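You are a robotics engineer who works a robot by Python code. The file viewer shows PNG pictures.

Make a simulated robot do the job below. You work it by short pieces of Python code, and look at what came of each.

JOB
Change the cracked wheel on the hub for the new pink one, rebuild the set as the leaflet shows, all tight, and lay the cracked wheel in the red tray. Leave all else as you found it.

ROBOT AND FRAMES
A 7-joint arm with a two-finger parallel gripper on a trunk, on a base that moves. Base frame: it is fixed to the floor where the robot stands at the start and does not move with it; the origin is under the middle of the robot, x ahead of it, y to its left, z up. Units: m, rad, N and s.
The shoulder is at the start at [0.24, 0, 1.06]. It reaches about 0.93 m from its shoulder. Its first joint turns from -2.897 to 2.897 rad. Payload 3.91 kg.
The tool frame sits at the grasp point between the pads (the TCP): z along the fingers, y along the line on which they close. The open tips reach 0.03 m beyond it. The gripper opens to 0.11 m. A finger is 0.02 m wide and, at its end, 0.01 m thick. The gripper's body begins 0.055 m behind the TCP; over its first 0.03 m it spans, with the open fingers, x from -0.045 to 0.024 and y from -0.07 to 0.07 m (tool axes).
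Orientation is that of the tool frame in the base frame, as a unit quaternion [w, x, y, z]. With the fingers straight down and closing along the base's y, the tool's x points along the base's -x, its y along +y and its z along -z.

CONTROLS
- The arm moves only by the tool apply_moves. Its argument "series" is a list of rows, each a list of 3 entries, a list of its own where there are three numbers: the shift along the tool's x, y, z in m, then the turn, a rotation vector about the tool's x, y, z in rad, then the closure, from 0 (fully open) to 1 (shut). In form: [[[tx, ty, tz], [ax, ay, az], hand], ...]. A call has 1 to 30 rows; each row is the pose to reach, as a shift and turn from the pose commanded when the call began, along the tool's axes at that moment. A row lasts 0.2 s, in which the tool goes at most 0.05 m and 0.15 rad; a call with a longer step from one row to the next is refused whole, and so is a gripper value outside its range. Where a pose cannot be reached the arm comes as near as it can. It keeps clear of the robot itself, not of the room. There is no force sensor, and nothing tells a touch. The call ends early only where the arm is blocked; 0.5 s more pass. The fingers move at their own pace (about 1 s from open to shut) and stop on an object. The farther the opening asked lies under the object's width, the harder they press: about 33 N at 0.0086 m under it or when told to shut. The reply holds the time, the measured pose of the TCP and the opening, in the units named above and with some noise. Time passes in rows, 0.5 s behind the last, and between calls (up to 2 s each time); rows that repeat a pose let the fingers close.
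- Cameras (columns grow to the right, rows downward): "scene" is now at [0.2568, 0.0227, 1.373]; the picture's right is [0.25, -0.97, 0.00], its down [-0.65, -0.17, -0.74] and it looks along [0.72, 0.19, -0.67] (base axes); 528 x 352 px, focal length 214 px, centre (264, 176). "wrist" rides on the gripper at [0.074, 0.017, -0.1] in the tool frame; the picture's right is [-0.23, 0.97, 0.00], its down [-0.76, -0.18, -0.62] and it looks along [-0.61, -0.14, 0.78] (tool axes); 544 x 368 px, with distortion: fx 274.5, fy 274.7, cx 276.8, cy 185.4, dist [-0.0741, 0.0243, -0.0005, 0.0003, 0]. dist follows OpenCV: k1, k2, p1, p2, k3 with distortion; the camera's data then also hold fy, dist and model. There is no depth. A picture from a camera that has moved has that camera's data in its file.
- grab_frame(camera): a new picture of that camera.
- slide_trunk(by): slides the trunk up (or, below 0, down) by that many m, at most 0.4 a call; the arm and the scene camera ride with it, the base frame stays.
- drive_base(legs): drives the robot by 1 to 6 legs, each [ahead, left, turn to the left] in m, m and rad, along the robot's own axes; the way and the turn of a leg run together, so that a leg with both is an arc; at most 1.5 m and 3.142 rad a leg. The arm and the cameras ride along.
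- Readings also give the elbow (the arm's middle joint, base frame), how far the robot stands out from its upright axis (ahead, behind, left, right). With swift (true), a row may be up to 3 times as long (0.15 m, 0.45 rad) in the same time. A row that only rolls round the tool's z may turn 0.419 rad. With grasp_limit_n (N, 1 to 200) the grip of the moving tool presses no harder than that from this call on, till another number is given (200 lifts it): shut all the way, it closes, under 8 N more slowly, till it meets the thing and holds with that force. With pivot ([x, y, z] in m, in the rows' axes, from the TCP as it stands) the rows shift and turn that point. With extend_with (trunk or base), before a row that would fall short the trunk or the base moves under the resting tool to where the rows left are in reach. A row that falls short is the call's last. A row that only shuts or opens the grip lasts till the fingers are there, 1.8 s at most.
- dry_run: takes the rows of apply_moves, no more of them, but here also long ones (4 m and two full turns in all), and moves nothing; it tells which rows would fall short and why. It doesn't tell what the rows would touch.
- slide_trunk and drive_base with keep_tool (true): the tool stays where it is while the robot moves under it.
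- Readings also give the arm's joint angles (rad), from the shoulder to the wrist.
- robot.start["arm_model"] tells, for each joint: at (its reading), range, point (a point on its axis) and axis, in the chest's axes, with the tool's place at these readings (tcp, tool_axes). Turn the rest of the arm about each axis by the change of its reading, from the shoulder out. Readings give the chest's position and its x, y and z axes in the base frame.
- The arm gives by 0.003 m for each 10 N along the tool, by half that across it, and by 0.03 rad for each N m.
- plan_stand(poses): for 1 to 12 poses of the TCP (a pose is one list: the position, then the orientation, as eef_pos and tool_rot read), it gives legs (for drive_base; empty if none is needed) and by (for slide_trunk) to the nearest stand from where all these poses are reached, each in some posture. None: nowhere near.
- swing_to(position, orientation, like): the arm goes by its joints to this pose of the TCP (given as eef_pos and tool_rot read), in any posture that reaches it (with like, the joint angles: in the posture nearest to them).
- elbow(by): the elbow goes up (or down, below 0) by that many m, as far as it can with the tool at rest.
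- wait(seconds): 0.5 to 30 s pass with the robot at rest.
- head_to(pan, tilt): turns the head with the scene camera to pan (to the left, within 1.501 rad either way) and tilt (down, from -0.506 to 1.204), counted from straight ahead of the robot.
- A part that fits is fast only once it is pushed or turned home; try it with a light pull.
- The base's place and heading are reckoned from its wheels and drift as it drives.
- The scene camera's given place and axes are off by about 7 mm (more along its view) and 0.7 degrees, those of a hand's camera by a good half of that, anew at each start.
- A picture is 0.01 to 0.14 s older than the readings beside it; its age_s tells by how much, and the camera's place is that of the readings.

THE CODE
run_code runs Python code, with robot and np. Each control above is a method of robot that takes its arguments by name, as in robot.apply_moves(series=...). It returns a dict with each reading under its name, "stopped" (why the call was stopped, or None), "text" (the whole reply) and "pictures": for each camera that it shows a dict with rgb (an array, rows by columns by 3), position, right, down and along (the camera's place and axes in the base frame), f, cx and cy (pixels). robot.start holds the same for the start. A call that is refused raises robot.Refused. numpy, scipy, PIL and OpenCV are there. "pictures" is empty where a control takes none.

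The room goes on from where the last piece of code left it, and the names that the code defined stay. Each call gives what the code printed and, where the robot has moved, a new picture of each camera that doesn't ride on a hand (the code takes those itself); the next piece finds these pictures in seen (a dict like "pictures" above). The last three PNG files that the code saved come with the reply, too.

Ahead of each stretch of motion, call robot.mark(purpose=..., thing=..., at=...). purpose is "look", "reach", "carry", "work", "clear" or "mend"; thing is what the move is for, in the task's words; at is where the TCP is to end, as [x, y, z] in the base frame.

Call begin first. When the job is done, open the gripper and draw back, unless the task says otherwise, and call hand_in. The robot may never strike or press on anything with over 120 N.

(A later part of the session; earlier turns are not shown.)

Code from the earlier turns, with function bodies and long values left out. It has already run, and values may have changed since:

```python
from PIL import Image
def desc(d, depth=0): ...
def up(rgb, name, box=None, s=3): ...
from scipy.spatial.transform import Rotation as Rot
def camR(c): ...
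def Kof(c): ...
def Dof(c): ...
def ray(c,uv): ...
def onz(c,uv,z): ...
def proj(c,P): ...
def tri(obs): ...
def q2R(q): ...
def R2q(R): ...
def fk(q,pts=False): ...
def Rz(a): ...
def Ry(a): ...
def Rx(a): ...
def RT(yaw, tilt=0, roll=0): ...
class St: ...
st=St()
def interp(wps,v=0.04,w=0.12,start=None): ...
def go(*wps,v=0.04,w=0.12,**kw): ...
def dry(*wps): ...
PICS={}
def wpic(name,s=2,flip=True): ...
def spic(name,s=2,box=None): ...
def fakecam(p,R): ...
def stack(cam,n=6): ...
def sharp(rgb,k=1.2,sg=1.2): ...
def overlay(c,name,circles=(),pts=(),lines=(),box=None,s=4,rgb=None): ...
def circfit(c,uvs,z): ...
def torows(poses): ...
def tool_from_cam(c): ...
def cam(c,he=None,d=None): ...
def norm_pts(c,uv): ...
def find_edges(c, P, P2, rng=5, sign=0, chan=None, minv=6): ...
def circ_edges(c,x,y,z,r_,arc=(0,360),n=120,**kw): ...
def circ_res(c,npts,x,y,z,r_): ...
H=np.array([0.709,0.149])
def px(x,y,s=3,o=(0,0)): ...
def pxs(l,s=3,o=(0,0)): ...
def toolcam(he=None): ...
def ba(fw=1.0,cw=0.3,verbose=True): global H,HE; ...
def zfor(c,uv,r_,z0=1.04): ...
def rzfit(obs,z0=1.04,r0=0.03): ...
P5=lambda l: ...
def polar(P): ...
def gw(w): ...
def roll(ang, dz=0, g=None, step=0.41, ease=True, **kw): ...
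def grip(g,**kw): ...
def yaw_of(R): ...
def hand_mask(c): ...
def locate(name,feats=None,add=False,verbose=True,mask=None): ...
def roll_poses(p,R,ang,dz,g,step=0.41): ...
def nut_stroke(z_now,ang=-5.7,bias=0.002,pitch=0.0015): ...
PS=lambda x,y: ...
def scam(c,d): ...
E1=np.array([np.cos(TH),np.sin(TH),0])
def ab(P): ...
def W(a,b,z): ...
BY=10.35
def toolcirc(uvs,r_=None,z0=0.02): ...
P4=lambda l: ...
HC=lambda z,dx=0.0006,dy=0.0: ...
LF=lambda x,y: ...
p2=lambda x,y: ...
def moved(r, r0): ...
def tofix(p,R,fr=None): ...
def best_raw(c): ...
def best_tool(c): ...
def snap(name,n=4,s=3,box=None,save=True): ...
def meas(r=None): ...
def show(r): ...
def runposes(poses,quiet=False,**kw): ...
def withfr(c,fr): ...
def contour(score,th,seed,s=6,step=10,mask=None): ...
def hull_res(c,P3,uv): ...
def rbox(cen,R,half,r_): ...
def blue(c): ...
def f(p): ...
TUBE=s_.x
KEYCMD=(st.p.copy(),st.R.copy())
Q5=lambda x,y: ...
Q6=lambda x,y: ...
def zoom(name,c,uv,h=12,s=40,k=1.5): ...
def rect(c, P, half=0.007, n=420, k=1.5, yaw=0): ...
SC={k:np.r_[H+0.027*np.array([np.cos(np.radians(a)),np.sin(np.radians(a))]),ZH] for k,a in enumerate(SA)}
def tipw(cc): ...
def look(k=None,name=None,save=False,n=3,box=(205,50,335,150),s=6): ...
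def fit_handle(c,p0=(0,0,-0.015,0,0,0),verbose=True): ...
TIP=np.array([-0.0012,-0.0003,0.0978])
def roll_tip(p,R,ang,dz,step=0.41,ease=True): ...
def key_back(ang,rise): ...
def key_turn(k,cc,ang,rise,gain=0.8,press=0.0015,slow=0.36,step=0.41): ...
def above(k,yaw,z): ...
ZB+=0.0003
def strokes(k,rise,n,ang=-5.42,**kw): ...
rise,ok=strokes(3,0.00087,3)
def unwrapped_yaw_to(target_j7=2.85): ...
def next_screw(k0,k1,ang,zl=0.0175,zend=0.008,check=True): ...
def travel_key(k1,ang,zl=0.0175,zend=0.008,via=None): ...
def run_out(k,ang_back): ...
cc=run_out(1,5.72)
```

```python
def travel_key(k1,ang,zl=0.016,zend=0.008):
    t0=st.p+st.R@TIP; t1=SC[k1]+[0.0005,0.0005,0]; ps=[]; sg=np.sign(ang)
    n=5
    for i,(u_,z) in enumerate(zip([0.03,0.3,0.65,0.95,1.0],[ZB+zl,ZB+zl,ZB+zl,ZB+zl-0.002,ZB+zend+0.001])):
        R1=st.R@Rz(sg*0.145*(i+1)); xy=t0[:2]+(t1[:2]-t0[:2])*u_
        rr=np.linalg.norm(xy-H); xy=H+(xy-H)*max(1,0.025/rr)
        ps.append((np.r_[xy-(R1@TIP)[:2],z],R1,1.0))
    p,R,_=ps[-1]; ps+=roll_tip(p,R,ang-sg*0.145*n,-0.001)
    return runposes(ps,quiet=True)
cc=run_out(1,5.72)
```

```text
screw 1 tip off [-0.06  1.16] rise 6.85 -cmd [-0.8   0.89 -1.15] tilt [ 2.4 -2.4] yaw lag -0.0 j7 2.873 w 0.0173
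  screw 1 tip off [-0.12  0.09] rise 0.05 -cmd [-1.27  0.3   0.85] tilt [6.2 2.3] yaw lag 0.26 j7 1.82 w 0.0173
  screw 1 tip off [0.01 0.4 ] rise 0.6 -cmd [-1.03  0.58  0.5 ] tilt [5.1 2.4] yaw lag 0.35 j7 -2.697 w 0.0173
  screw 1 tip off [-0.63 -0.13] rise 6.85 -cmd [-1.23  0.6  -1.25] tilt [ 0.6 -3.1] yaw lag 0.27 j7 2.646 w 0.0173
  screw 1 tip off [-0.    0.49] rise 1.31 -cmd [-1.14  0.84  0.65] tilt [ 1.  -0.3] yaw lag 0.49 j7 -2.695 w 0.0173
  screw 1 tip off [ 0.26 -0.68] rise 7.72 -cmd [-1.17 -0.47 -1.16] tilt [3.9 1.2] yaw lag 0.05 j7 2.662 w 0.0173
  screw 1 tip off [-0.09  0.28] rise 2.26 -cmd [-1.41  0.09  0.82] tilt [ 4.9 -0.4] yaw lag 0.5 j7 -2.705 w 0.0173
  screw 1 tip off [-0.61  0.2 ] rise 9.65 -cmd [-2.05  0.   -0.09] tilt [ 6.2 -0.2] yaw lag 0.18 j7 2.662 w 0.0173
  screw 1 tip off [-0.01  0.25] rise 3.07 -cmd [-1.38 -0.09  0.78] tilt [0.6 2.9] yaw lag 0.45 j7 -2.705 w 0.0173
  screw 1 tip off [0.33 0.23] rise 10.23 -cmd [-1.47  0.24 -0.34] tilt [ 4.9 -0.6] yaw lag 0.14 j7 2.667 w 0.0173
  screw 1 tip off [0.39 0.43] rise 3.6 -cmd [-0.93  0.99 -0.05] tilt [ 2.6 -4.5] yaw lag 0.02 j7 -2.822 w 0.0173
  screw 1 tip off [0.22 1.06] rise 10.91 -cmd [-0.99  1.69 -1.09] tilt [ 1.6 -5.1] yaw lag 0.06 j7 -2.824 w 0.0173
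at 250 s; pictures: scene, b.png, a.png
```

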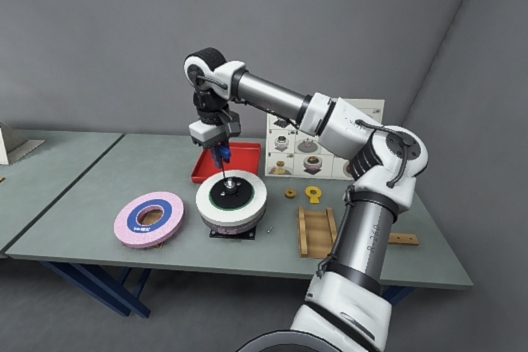

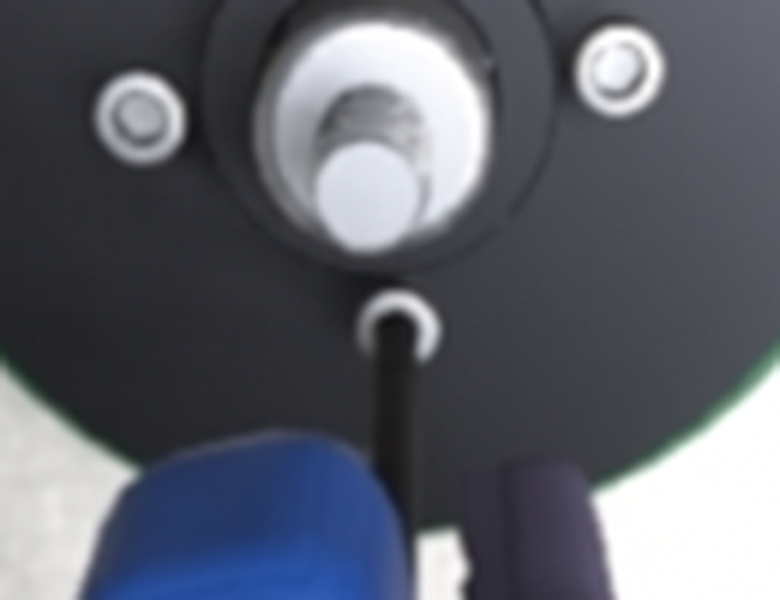

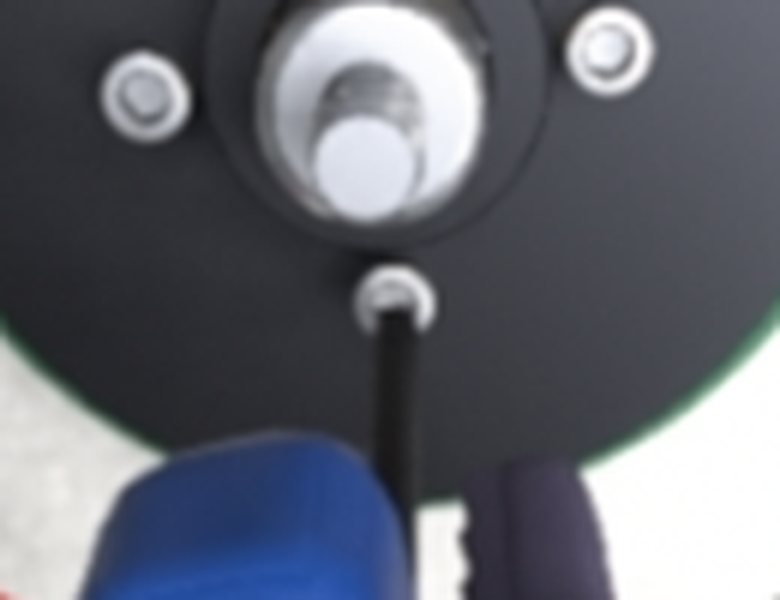

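```python
cc=run_out(2,5.65)
```

```text
screw 2 tip off [-0.53  0.14] rise 6.81 -cmd [-1.25 -0.32 -1.19] tilt [ 2.3 -0.4] yaw lag 0.03 j7 2.848 w 0.0173
  screw 2 tip off [-0.02 -0.11] rise -0.11 -cmd [-1.12 -0.54  0.69] tilt [1.8 0.4] yaw lag -0.08 j7 1.803 w 0.0173
  screw 2 tip off [-0.31 -0.14] rise 0.62 -cmd [-1.29 -0.41  0.52] tilt [ 0.8 -1.3] yaw lag 0.54 j7 -2.702 w 0.0173
  screw 2 tip off [1.08 0.08] rise 7.05 -cmd [-0.3  -0.04 -1.06] tilt [ 4.7 -2.7] yaw lag -0.02 j7 2.651 w 0.0173
  screw 2 tip off [-0.37 -0.23] rise 1.39 -cmd [-0.96 -0.54  0.71] tilt [ 5.5 -0.1] yaw lag 0.15 j7 -2.697 w 0.0173
  screw 2 tip off [-1.33  0.06] rise 8.35 -cmd [-1.75 -0.12 -0.57] tilt [ 3.8 -1.4] yaw lag 0.1 j7 2.66 w 0.0173
  screw 2 tip off [-0.39 -0.22] rise 2.15 -cmd [-1.54 -0.05  0.67] tilt [ 0.4 -4.6] yaw lag 0.46 j7 -2.698 w 0.0173
  screw 2 tip off [ 0.01 -0.33] rise 9.01 -cmd [-0.8  -0.26 -0.69] tilt [-3.2 -3.5] yaw lag 0.12 j7 2.644 w 0.0173
  screw 2 tip off [-0.29 -0.37] rise 3.05 -cmd [-0.93 -0.68  0.79] tilt [-4.8 -2.4] yaw lag 0.52 j7 -2.709 w 0.0173
  screw 2 tip off [-0.31  0.62] rise 9.32 -cmd [-1.4   0.39 -1.22] tilt [-0.2 -3.1] yaw lag 0.2 j7 2.655 w 0.0173
  screw 2 tip off [ 0.13 -0.13] rise 3.74 -cmd [-1.03  0.18  0.11] tilt [-2.  -3.6] yaw lag 0.46 j7 -2.845 w 0.0173
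  screw 2 tip off [ 0.06 -0.13] rise 11.22 -cmd [-1.41 -0.04 -0.78] tilt [ 1.1 -1.3] yaw lag 0.15 j7 -2.84 w 0.0173
at 295 s; pictures: scene, b.png, a.png
```

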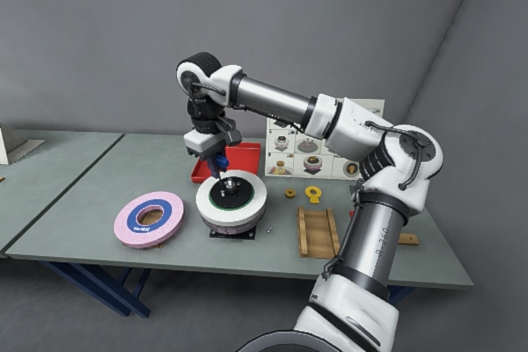

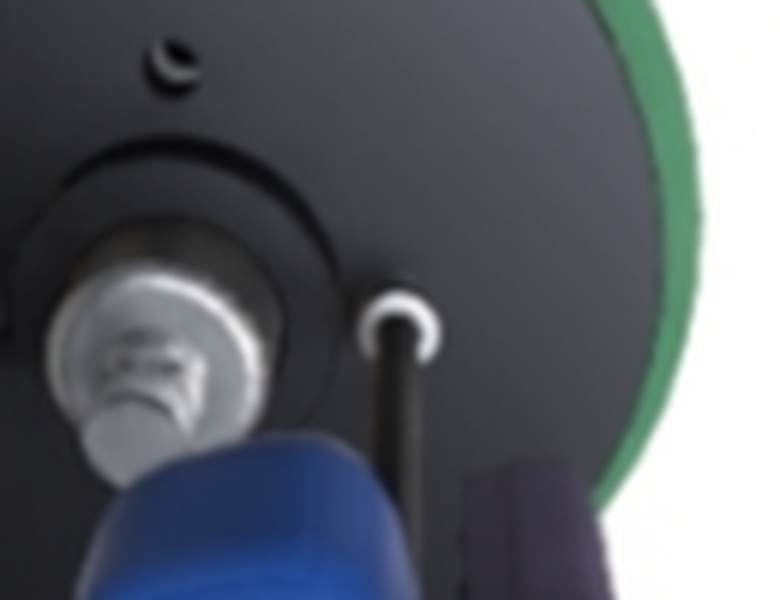

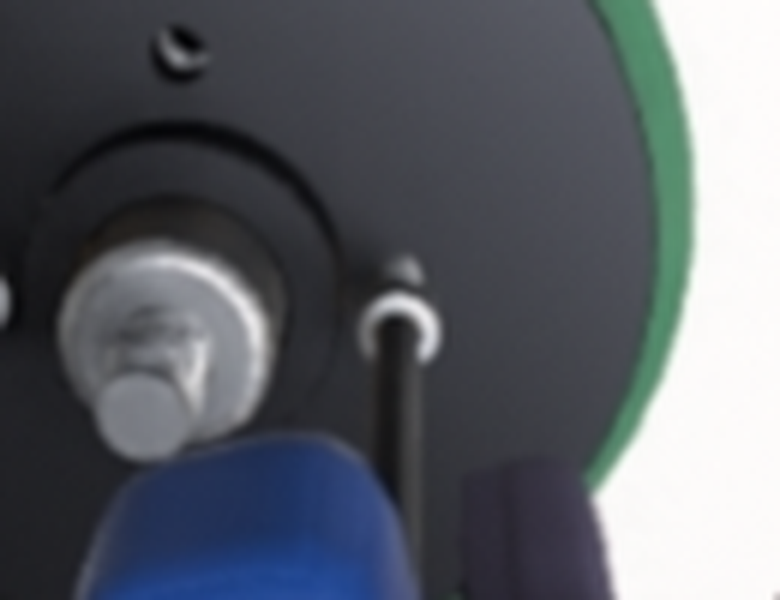

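```python
robot.mark(purpose='mend',thing='free the key from the loose screw',at=(SC[2]+[0,0,0.107]).tolist())
ps=interp([(np.r_[st.p[:2],ZB+0.0038],None,1.0,0.004)]); p,R,_=ps[-1]
ps+=roll_tip(p,R,0.14,0,step=0.07,ease=False); p,R,_=ps[-1]
ps+=roll_tip(p,R,-0.04,0,step=0.07,ease=False); 
ps+=interp([(np.r_[ps[-1][0][:2],ZB+0.012],None,1.0,0.004)],start=ps[-1])
r=runposes(ps,quiet=True); cc=look(2,'a',True)
```

```text
screw 2 tip off [-0.13 -0.29] rise 11.94 -cmd [-1.26 -0.11 -0.06] tilt [-2.3 -2.3] yaw lag 0.27 j7 -2.747 w 0.0173
at 297 s; pictures: scene, a.png
```

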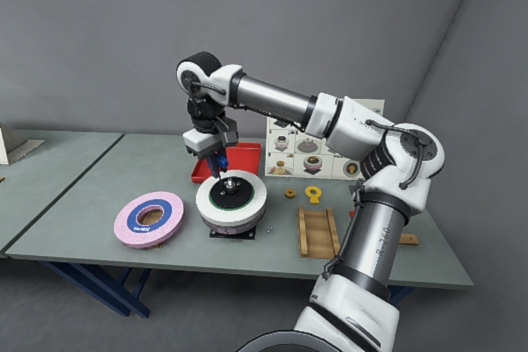

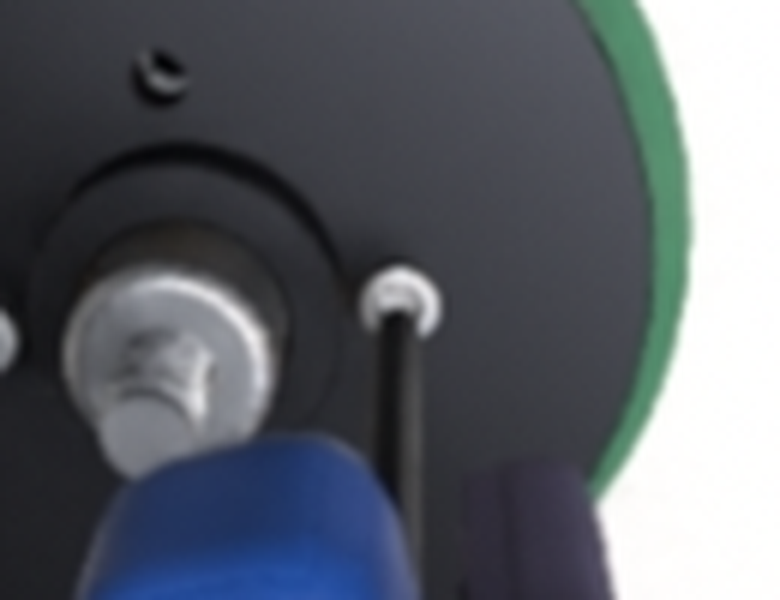

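```python
robot.mark(purpose='carry',thing='hex key back to its stand',at=KEYCMD[0].tolist())
RK=RT(BY-90); pk=np.r_[TUBE[:2]-(RK@TIP)[:2]+[0.0,0.0006],1.045]
wps=[(np.r_[st.p[:2],1.178],RT(yaw_of(st.R)-10),1.0,0.025),(W(0.05,-0.14,1.17),RT(-5),1.0),(W(0.15,-0.39,1.09),RT(-70),1.0),(pk,RK,1.0,0.02)]
r=go(*wps,w=0.14)
c=snap('k14',n=6,box=(225,50,325,150),s=9)
```

```text
t 302.1 pos [ 0.9495 -0.2424  1.044 ] err_mm [ 1.5 -0.  -1. ] rot err [0.    0.    0.005] w 0.0173 stop None q [0.756, 1.773, -1.637, 0.977, -1.365, 1.63, -1.538]
at 302 s; pictures: scene, k14.png
```

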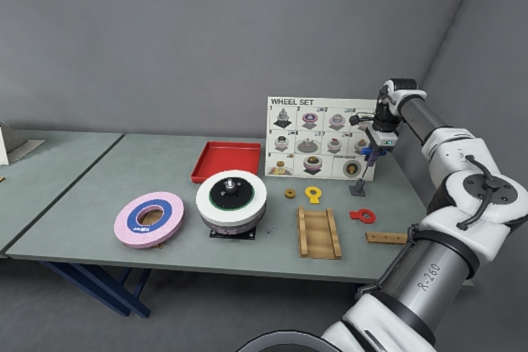

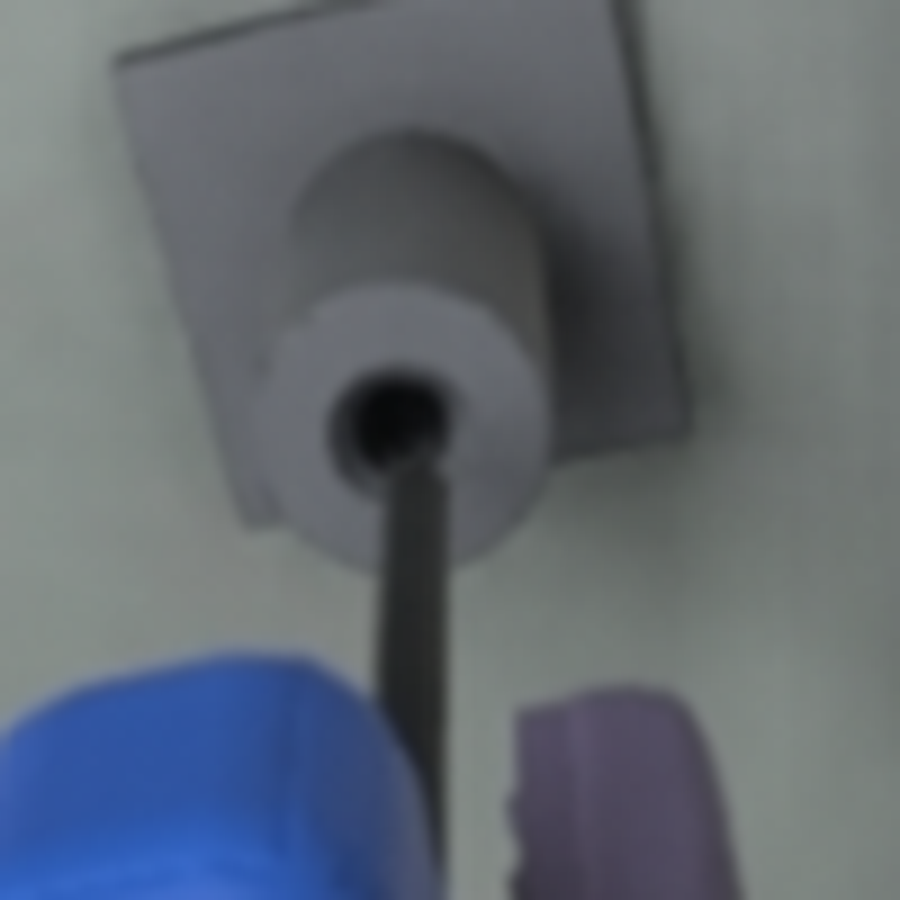

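```python
c=cam(PICS['k14']); hole=onz(c,px(401,432,9,(225,50)),0.933); print(hole,tipw(c))
ax=np.array([0.0018,-0.0003,0.114]); ax/=np.linalg.norm(ax); want=np.array([0,0,-1.])+0.012*E1; want/=np.linalg.norm(want)
Rc=Rot.from_rotvec(np.cross(st.R@ax,want)).as_matrix()@st.R
tcmd=st.p+st.R@TIP; tc0=tcmd+np.r_[(hole-tipw(c))[:2],0]
pose=lambda z:(np.r_[tc0[:2],z]-Rc@TIP,Rc,1.0)
r=go((*pose(0.940),0.005),(*pose(0.925),0.006),(*pose(0.893),0.015),(*pose(0.8858),0.004))
c=snap('k15',s=2)
robot.mark(purpose='clear',thing='hex key in its stand',at=[0.948,-0.244,1.06])
if meas()[0][2]-st.p[2]<0.002:
    ps=[(st.p,st.R,gw(0.04))]; ps+=interp([(st.p+[0,0,0.075],None,gw(0.04),0.025)],start=ps[-1]); r=runposes(ps)
    c=snap('k16',s=2)
```

```text
[ 0.9474 -0.2446  0.933 ] [ 0.9489 -0.244   0.9462]
t 304.5 pos [ 0.9458 -0.2421  0.9826] err_mm [ 1.  -0.4 -1. ] rot err [ 0.003  0.002 -0.002] w 0.0173 stop None q [0.794, 1.7, -1.681, 1.07, -1.419, 1.525, -1.484]
t 306.2 pos [ 0.9453 -0.2403  1.0572] err_mm [ 0.5  1.4 -1.4] rot err [ 0.003  0.002 -0.002] w 0.0401 stop None q [0.775, 1.796, -1.627, 1.012, -1.365, 1.63, -1.511]
at 306 s; pictures: scene, k15.png, k16.png
```

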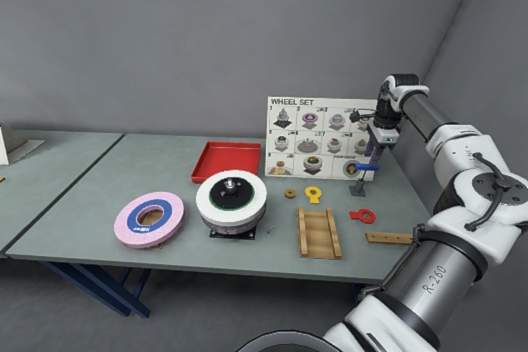

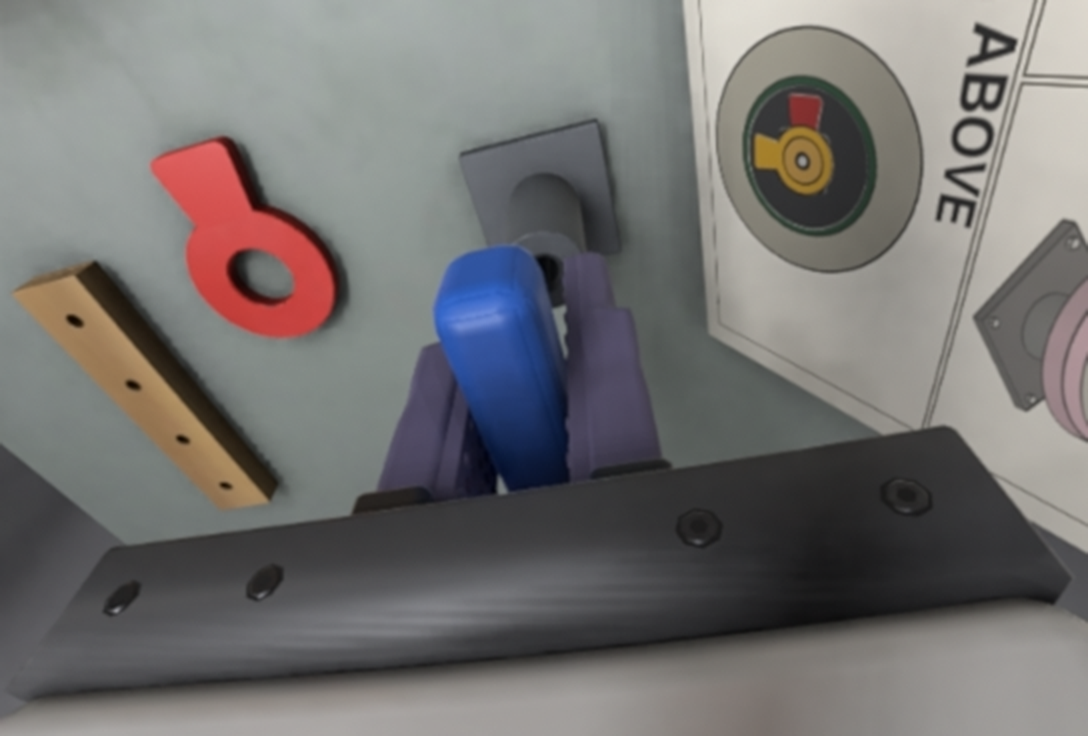

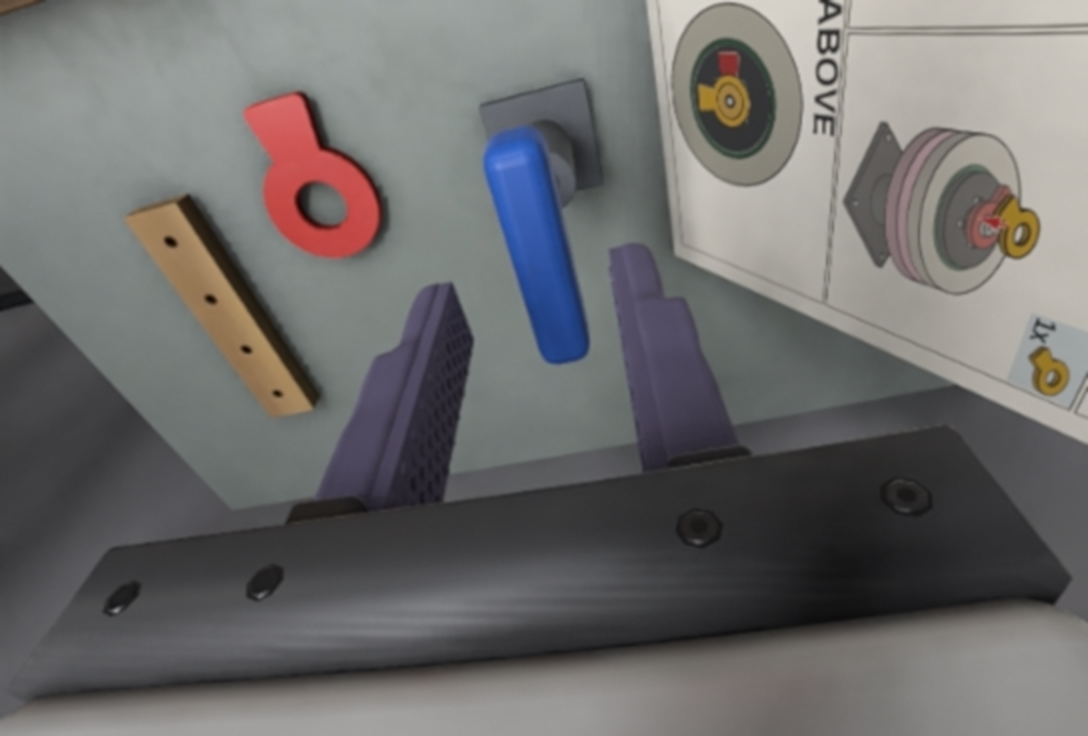

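```python
robot.mark(purpose='reach',thing='flange, by its boss',at=[0.7112,0.15,1.0495])
RK=RT(BY-90)
r=go((W(0.13,-0.33,1.11),RK,gw(0.05)),(W(0.03,-0.08,1.125),RK,gw(0.054)),(HC(1.105,0.001,0.0003),RK,gw(0.054),0.03))
c=snap('f1',n=6,box=(150,20,400,220),s=5); cc=locate('f1')
```

```text
t 309.2 pos [0.7113 0.1506 1.1047] err_mm [-0.9  0.3 -0.3] rot err [-0.     0.003 -0.002] w 0.054 stop None q [0.496, 1.943, -1.417, 1.866, -1.169, 1.604, -0.346]
f1 tool [0.7106 0.1514 1.1053] -cmd [-1.52  1.09  0.31] -H [-0.52  1.39] z axis [ 0.0016 -0.0017 -1.    ] yaw -79.69 d [-0.9  1.5 -0.  -0.4 -3.9 -0. ] [('white', 61), ('green', 72)]
at 309 s; pictures: scene, f1.png
```

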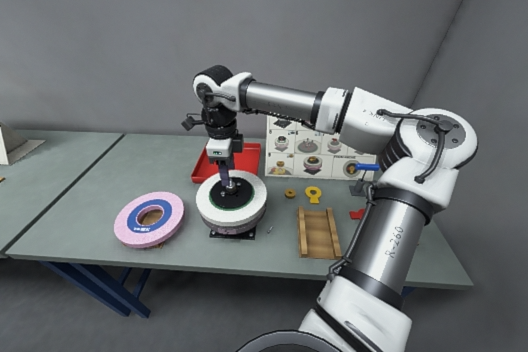

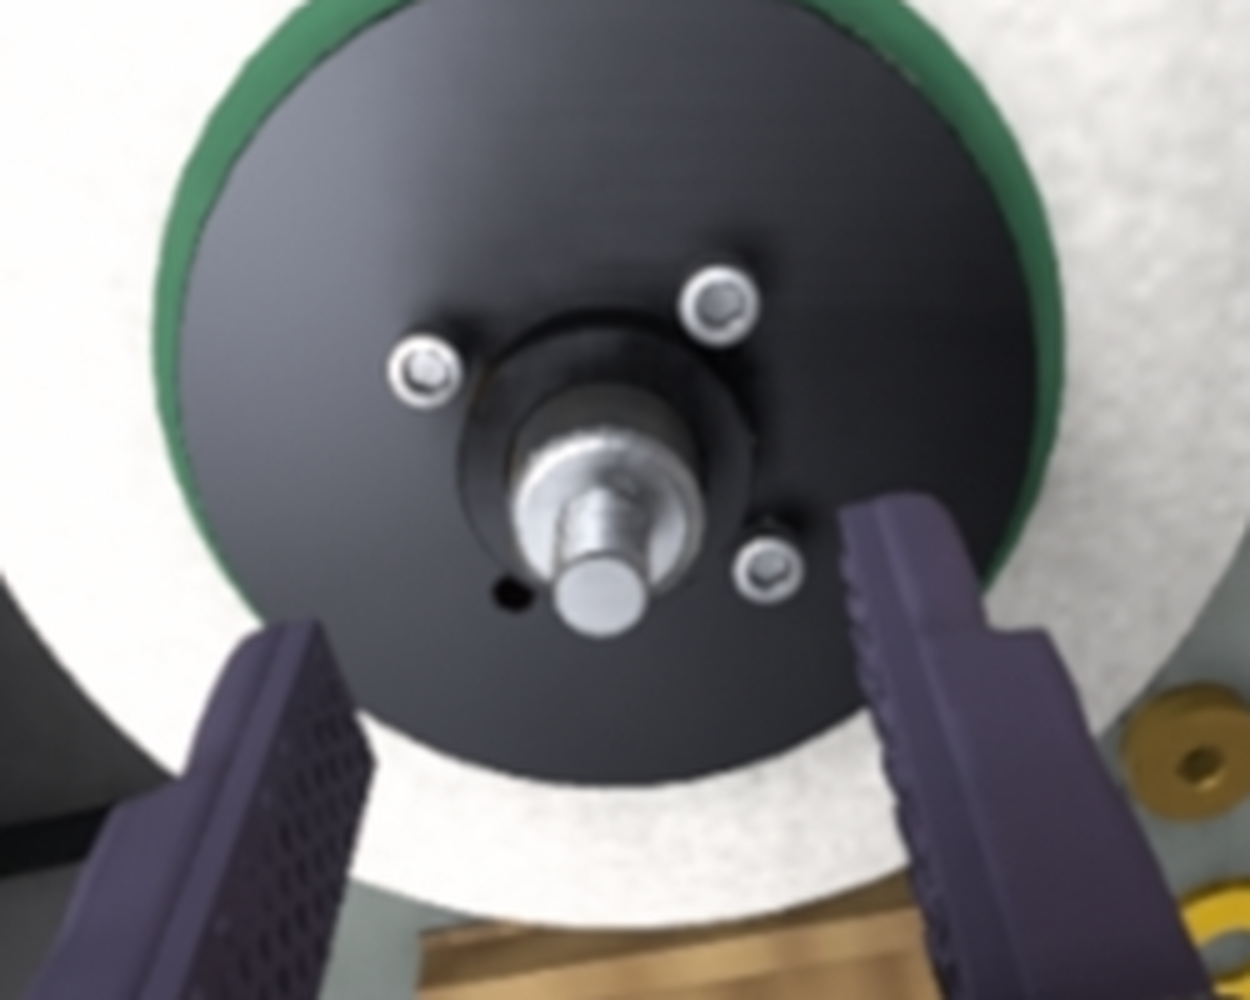

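```python
p0=np.r_[st.p[:2]+[0.0003,-0.0011],0]
r=go((p0+[0,0,1.062],None,gw(0.052),0.02),(p0+[0,0,1.0502],None,gw(0.052),0.005),quiet=True)
r=grip(1.0)
c=snap('f2',n=6,box=(150,20,400,240),s=4); cc=locate('f2'); FG=(cc['tp'].copy(),cc['tR'].copy()); FGCMD=(st.p.copy(),st.R.copy())
robot.mark(purpose='carry',thing='flange with its loose screws to the bench',at=W(0.058,-0.55,0.921).tolist())
r=go((p0+[0,0,1.0632],None,1.0,0.003))
c=snap('f3',n=6,box=(150,20,400,240),s=4); cc=locate('f3',feats=['white'])
```

```text
t 311.6 pos [0.7109 0.1486 1.0508] err_mm [-1.6 -0.6  0.6] rot err [-0.     0.003  0.006] w 0.0395 stop None q [0.497, 1.88, -1.504, 1.922, -1.258, 1.527, -0.328]
f2 tool [0.7112 0.1499 1.0513] -cmd [-1.3   0.72  1.1 ] -H [ 0.   -0.08] z axis [ 0.0023  0.0003 -1.    ] yaw -79.28 d [ 0.1  1.7 -0.5  0.2 -2.8 -0. ] [('white', 49), ('green', 64)]
t 312.8 pos [0.7122 0.1486 1.0552] err_mm [-0.3 -0.6 -8. ] rot err [-0.005  0.004  0.006] w 0.0395 stop None q [0.497, 1.887, -1.496, 1.92, -1.248, 1.536, -0.33]
f3 tool [0.7115 0.1501 1.0553] -cmd [-0.96  0.88 -7.86] -H [0.34 0.08] z axis [ 0.0014 -0.0043 -1.    ] yaw -79.24 d [-0.4  1.5  0.   0.  -4.7 -0. ] [('white', 48)]
at 313 s; pictures: scene, f2.png, f3.png
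```

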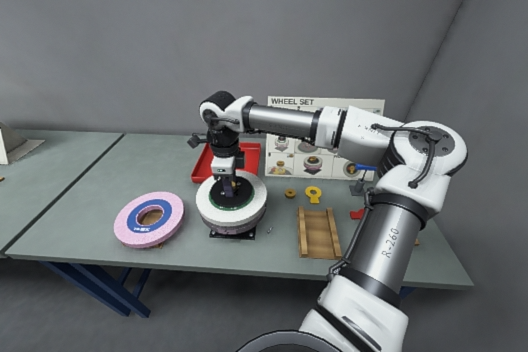

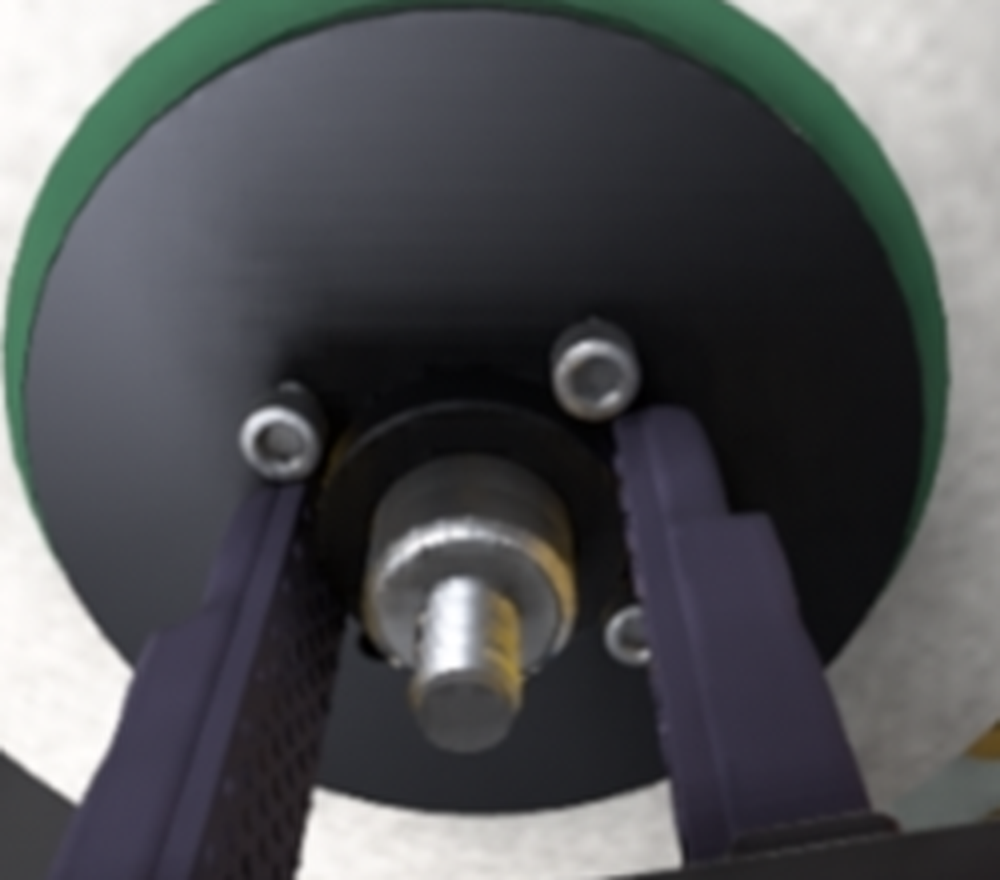

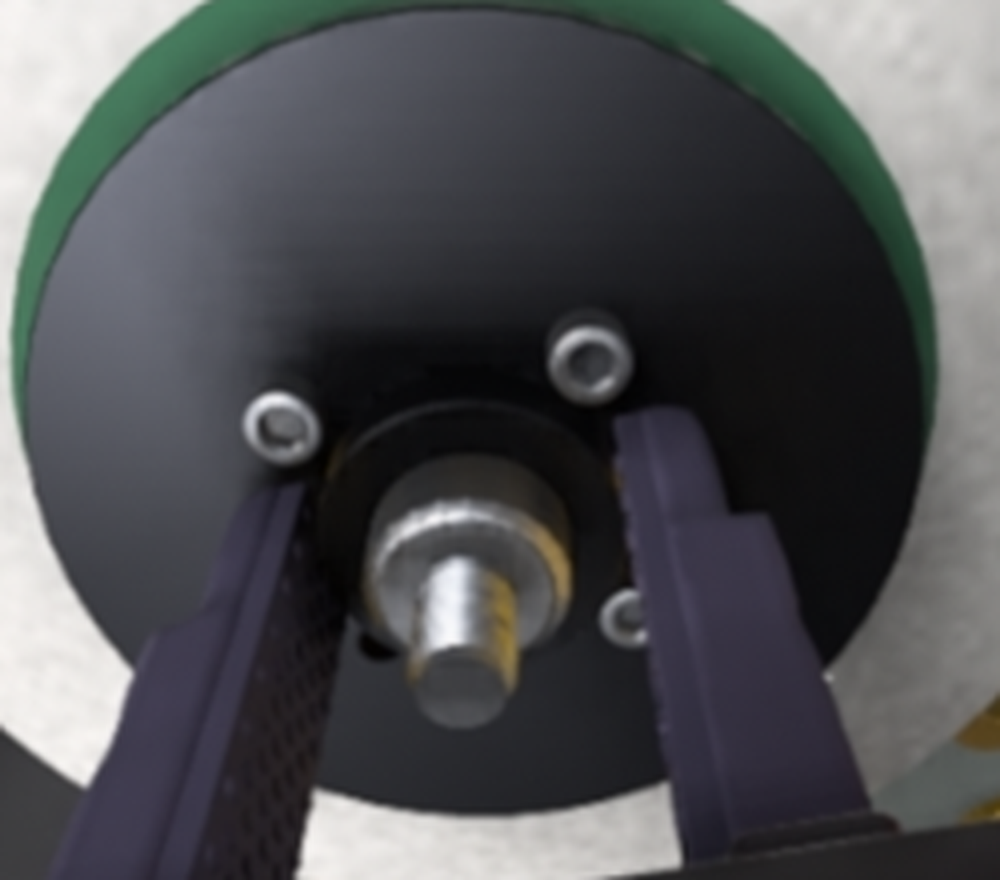

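```python
robot.mark(purpose='mend',thing='set the flange back, a screw still holds',at=[0.7112,0.15,1.051])
r=go((p0+[0,0,1.0508],None,1.0,0.005),quiet=True)
SOFF=np.array([0.0065,0,0])
def screw_pose(k,yaw,z,corr=(0.0009,0.0)):
    R=RT(yaw); p=SC[k]-R@SOFF; return np.r_[p[:2]+corr,z],R
robot.mark(purpose='reach',thing='flange screw',at=screw_pose(3,-60,1.0505)[0].tolist())
ps=[(st.p,st.R,gw(0.05))]
p1,R1=screw_pose(3,-60,1.072)
ps+=interp([(p0+[0,0,1.096],None,None,0.025),(np.r_[p1[:2],1.096],R1,gw(0.02),0.012),(p1,R1,gw(0.017),0.012)],start=ps[-1])
r=runposes(ps)
c=snap('g1',n=6,box=(200,60,340,200),s=7); cc=locate('g1'); print('screw in tool',cc['tR'].T@(SC[3]+[0,0,0.004]-cc['tp']))
```

```text
t 316.0 pos [0.7372 0.1279 1.0713] err_mm [-0.4 -1.2 -0.7] rot err [ 0.002  0.003 -0.   ] w 0.0175 stop None q [0.532, 1.847, -1.445, 1.855, -1.265, 1.607, -0.745]
g1 tool [0.7368 0.1293 1.0717] -cmd [-0.8   0.25 -0.25] -H [ 25.6  -20.67] z axis [-0.0008  0.003  -1.    ] yaw -60.05 d [-0.6  0.9 -0.  -0.  -4.1 -0. ] [('white', 51), ('green', 53)]
screw in tool [ 0.0062 -0.0003  0.044 ]
at 316 s; pictures: scene, g1.png
```

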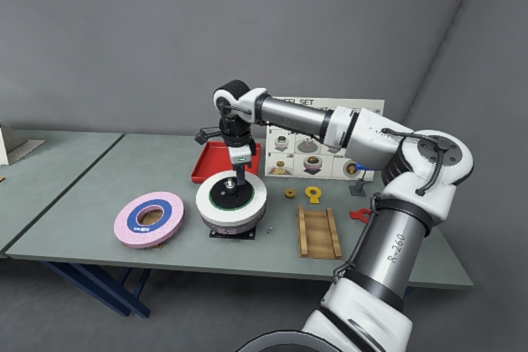

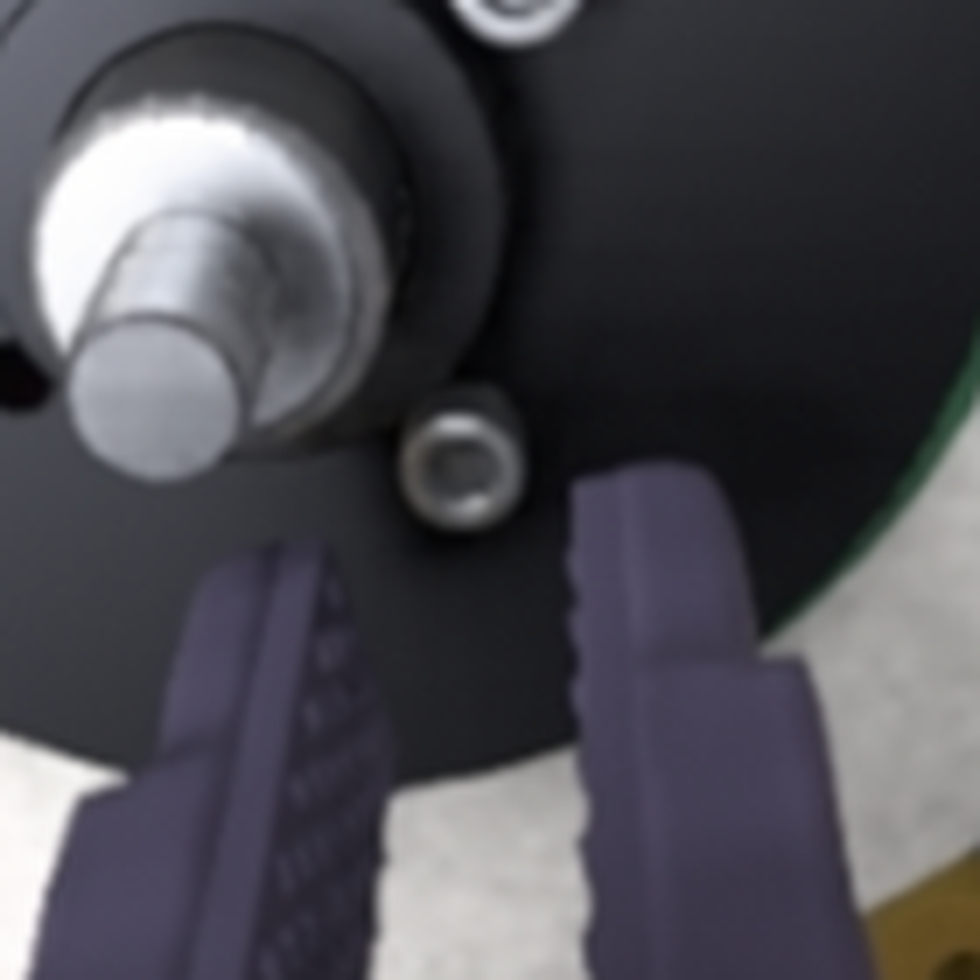

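```python
r=go((np.r_[st.p[:2],1.057],None,None,0.008),(np.r_[st.p[:2],1.0505],None,None,0.004),quiet=True)
r=grip(1.0,quiet=True)
BG=(215,80,325,190)
c=snap('g2',n=4,box=BG,s=7); cc=locate('g2'); z0=cc['tp'][2]
r=go((st.p+[0,0,0.004],None,1.0,0.002))
c=snap('g3',n=4,box=BG,s=7); cc=locate('g3'); print('rose',cc['tp'][2]-z0)
```

```text
g2 tool [0.7369 0.1296 1.0512] -cmd [-0.67  0.51  0.69] -H [ 25.73 -20.41] z axis [ 0.0016  0.0027 -1.    ] yaw -60.0 d [-0.8  1.4  0.1  0.6 -2.3  0. ] [('white', 48), ('green', 42)]
t 318.6 pos [0.737  0.1283 1.0534] err_mm [-0.6 -0.8 -1.1] rot err [ 0.004  0.002 -0.002] w 0.0091 stop None q [0.532, 1.827, -1.475, 1.873, -1.295, 1.583, -0.738]
g3 tool [0.7368 0.1295 1.0538] -cmd [-0.79  0.43 -0.72] -H [ 25.61 -20.49] z axis [ 0.0009  0.0033 -1.    ] yaw -60.08 d [-0.5  1.6  0.6  0.2 -3.7  0. ] [('white', 50), ('green', 44)]
rose 0.002593287261449584
at 319 s; pictures: scene, g2.png, g3.png
```

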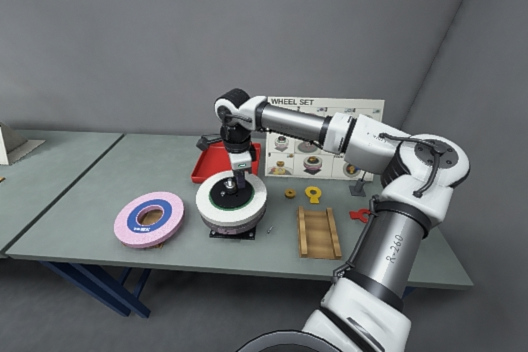

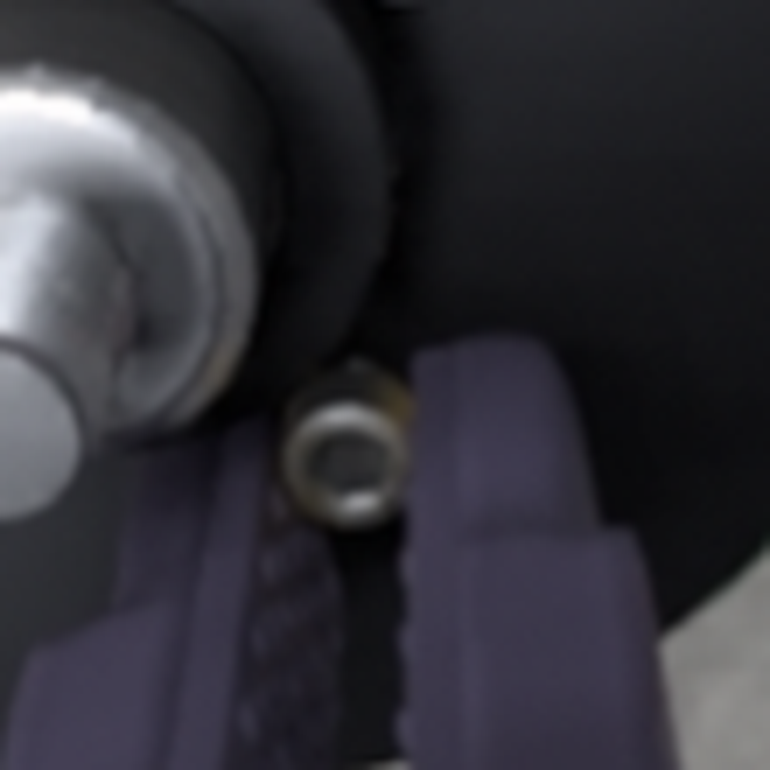

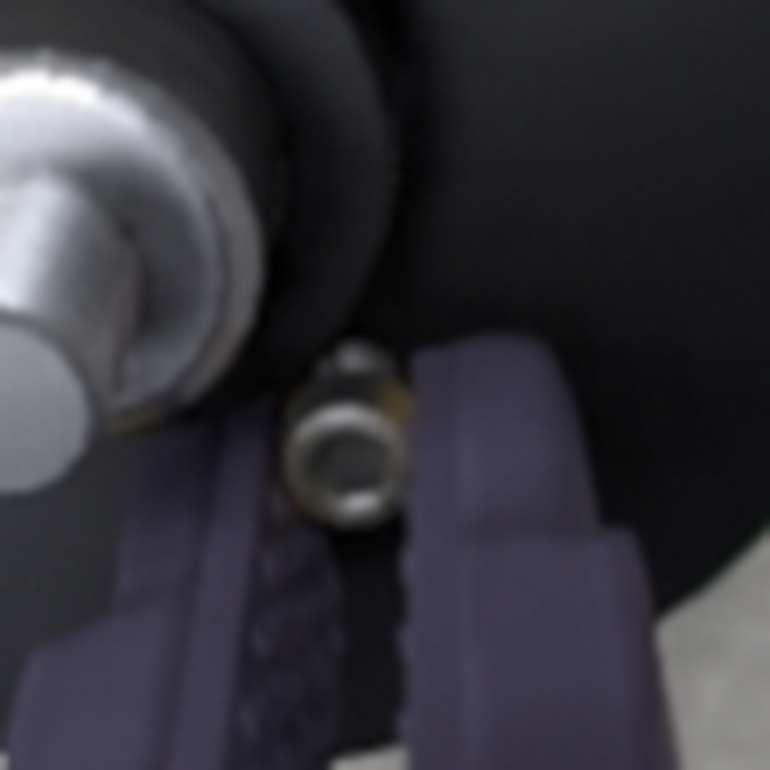

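```python
r=go((st.p+[0,0,-0.003],None,1.0,0.003),quiet=True)
SOFF=np.array([-0.0065,0,0]); p1,R1=screw_pose(2,-60,1.072,(0.0009,-0.0002))
robot.mark(purpose='reach',thing='flange screw that still holds',at=np.r_[p1[:2],1.0505].tolist())
ps=[(st.p,st.R,gw(0.017))]
ps+=interp([(np.r_[st.p[:2],1.098],None,None,0.02),(np.r_[p1[:2],1.098],R1,None,0.03),(p1,R1,None,0.015)],start=ps[-1])
r=runposes(ps)
c=snap('g4',n=6,box=(200,60,340,200),s=7); cc=locate('g4'); print('screw in tool',cc['tR'].T@(SC[2]+[0,0,0.004]-cc['tp']))
```

```text
t 321.8 pos [0.6863 0.1698 1.0708] err_mm [-0.3 -0.9 -1.2] rot err [ 0.002  0.003 -0.002] w 0.0171 stop None q [0.449, 1.874, -1.442, 1.946, -1.237, 1.574, -0.576]
g4 tool [0.6851 0.172  1.0703] -cmd [-1.48  1.31 -1.69] -H [-26.08  22.04] z axis [-0.0006  0.0035 -1.    ] yaw -60.01 d [-0.8  1.6 -0.1  0.4 -4.  -0. ] [('white', 62), ('green', 63)]
screw in tool [-0.0079 -0.0001  0.0425]
at 322 s; pictures: scene, g4.png
```

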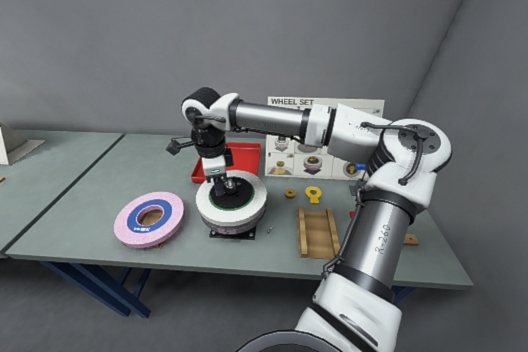

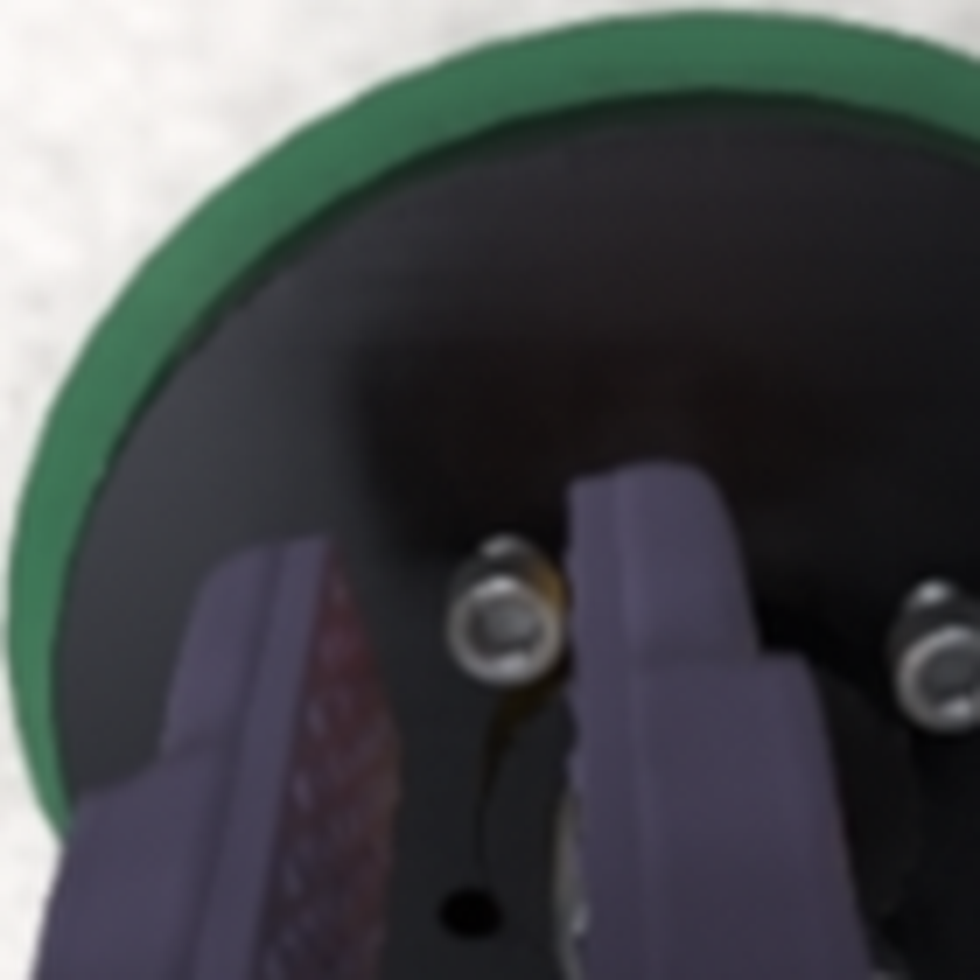

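```python
d=st.R@np.array([-0.0014,0,0]); xy=st.p[:2]+d[:2]
r=go((np.r_[xy,1.057],None,None,0.008),(np.r_[xy,1.0508],None,None,0.004),quiet=True)
r=grip(1.0,quiet=True)
c=snap('g5',n=4,box=BG,s=6); cc=locate('g5'); z0=cc['tp'][2]; sft=cc['tR'].T@(SC[2]+[0,0,0.004]-cc['tp']); print(sft,st.last['gripper_width'])
def roll_about(p,R,off,ang,dz,g,step=0.13):
    t=p+R@off; n=int(np.ceil(abs(ang)/step)); return [(t+[0,0,dz*(i+1)/n]-R@Rz(ang*(i+1)/n)@off,R@Rz(ang*(i+1)/n),g) for i in range(n)]
robot.mark(purpose='work',thing='twist the flange screw off its thread',at=(st.p+[0,0,0.004]).tolist())
r=runposes(roll_about(st.p,st.R,np.r_[sft[0],0,0],-np.radians(50),0.0045,1.0))
c=snap('g6',n=4,box=BG,s=6); cc=locate('g6'); print('rose',cc['tp'][2]-z0)
```

```text
g5 tool [0.6858 0.1705 1.0512] -cmd [-1.49  1.03  0.38] -H [-25.39  20.54] z axis [ 0.0021  0.0047 -1.    ] yaw -59.98 d [-0.8  1.4 -0.   0.5 -0.7 -0. ] [('white', 57), ('green', 63)]
[-0.0062 -0.      0.0234] 0.0091
t 325.4 pos [0.6841 0.1656 1.0532] err_mm [-0.2  0.4 -2.1] rot err [0.    0.002 0.004] w 0.0084 stop None q [0.452, 1.775, -1.412, 1.974, -1.316, 1.632, -1.424]
g6 tool [0.6831 0.1663 1.0543] -cmd [-1.14  1.06 -0.99] -H [-28.04  16.29] z axis [-0.0045  0.0022 -1.    ] yaw -9.71 d [-0.9  0.8 -0.   0.7  0.2  0. ] [('white', 67), ('green', 71)]
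rose 0.0031291311888188567
at 325 s; pictures: scene, g5.png, g6.png
```

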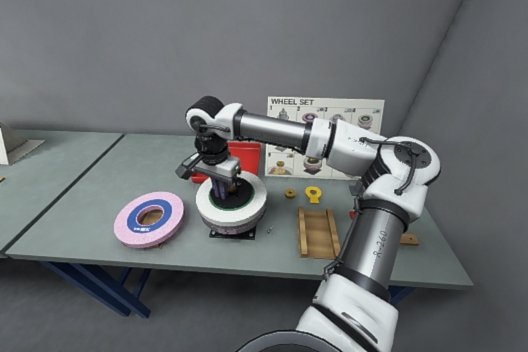

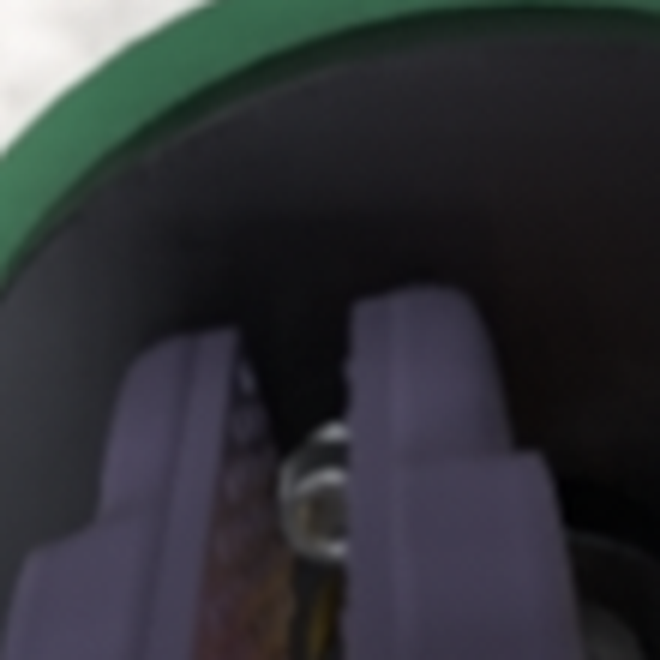

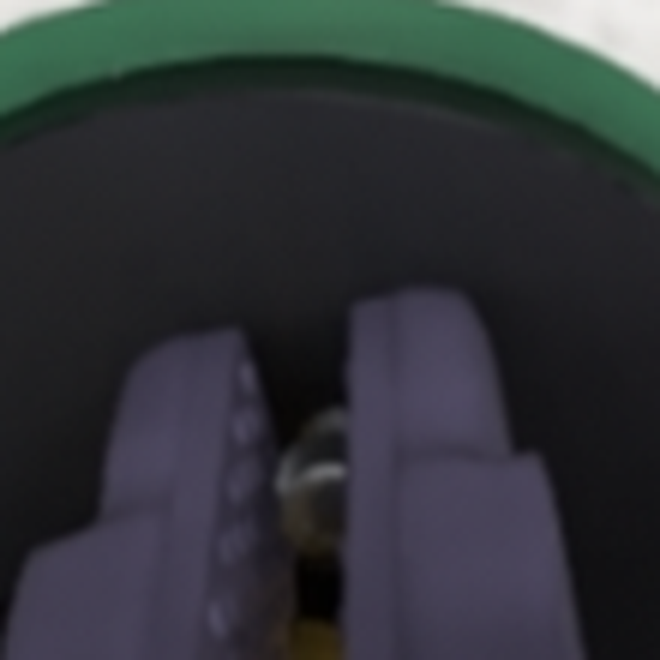

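```python
def enh(c,box,s=16,gam=0.55):
    a=(c['rgb'].astype(float)/255)**gam*255
    return np.array(Image.fromarray(a.astype(np.uint8)).crop(box).resize(((box[2]-box[0])*s,(box[3]-box[1])*s),Image.BICUBIC))
c=snap('g6',n=16,save=False); cc=locate('g6',verbose=False)
Image.fromarray(np.hstack([enh(PICS[n],(250,135,290,185)) for n in ('g5','g6')])).save('a.png')
for n in ('g5','g6'):
    c_=cam(PICS[n]); print([((proj(c_,SC[2]+[0,0,z])[0]+.5-(250,135))*16).round() for z in (0.004,0.007)])
S5=stack('scene',10); up(sharp(S5['rgb'],0.6),'c.png',box=(200,160,260,215),s=14)
```

```text
[array([340., 498.]), array([338., 550.])]
[array([339., 441.]), array([338., 491.])]
distinct 10
at 325 s; pictures: a.png, c.png
```

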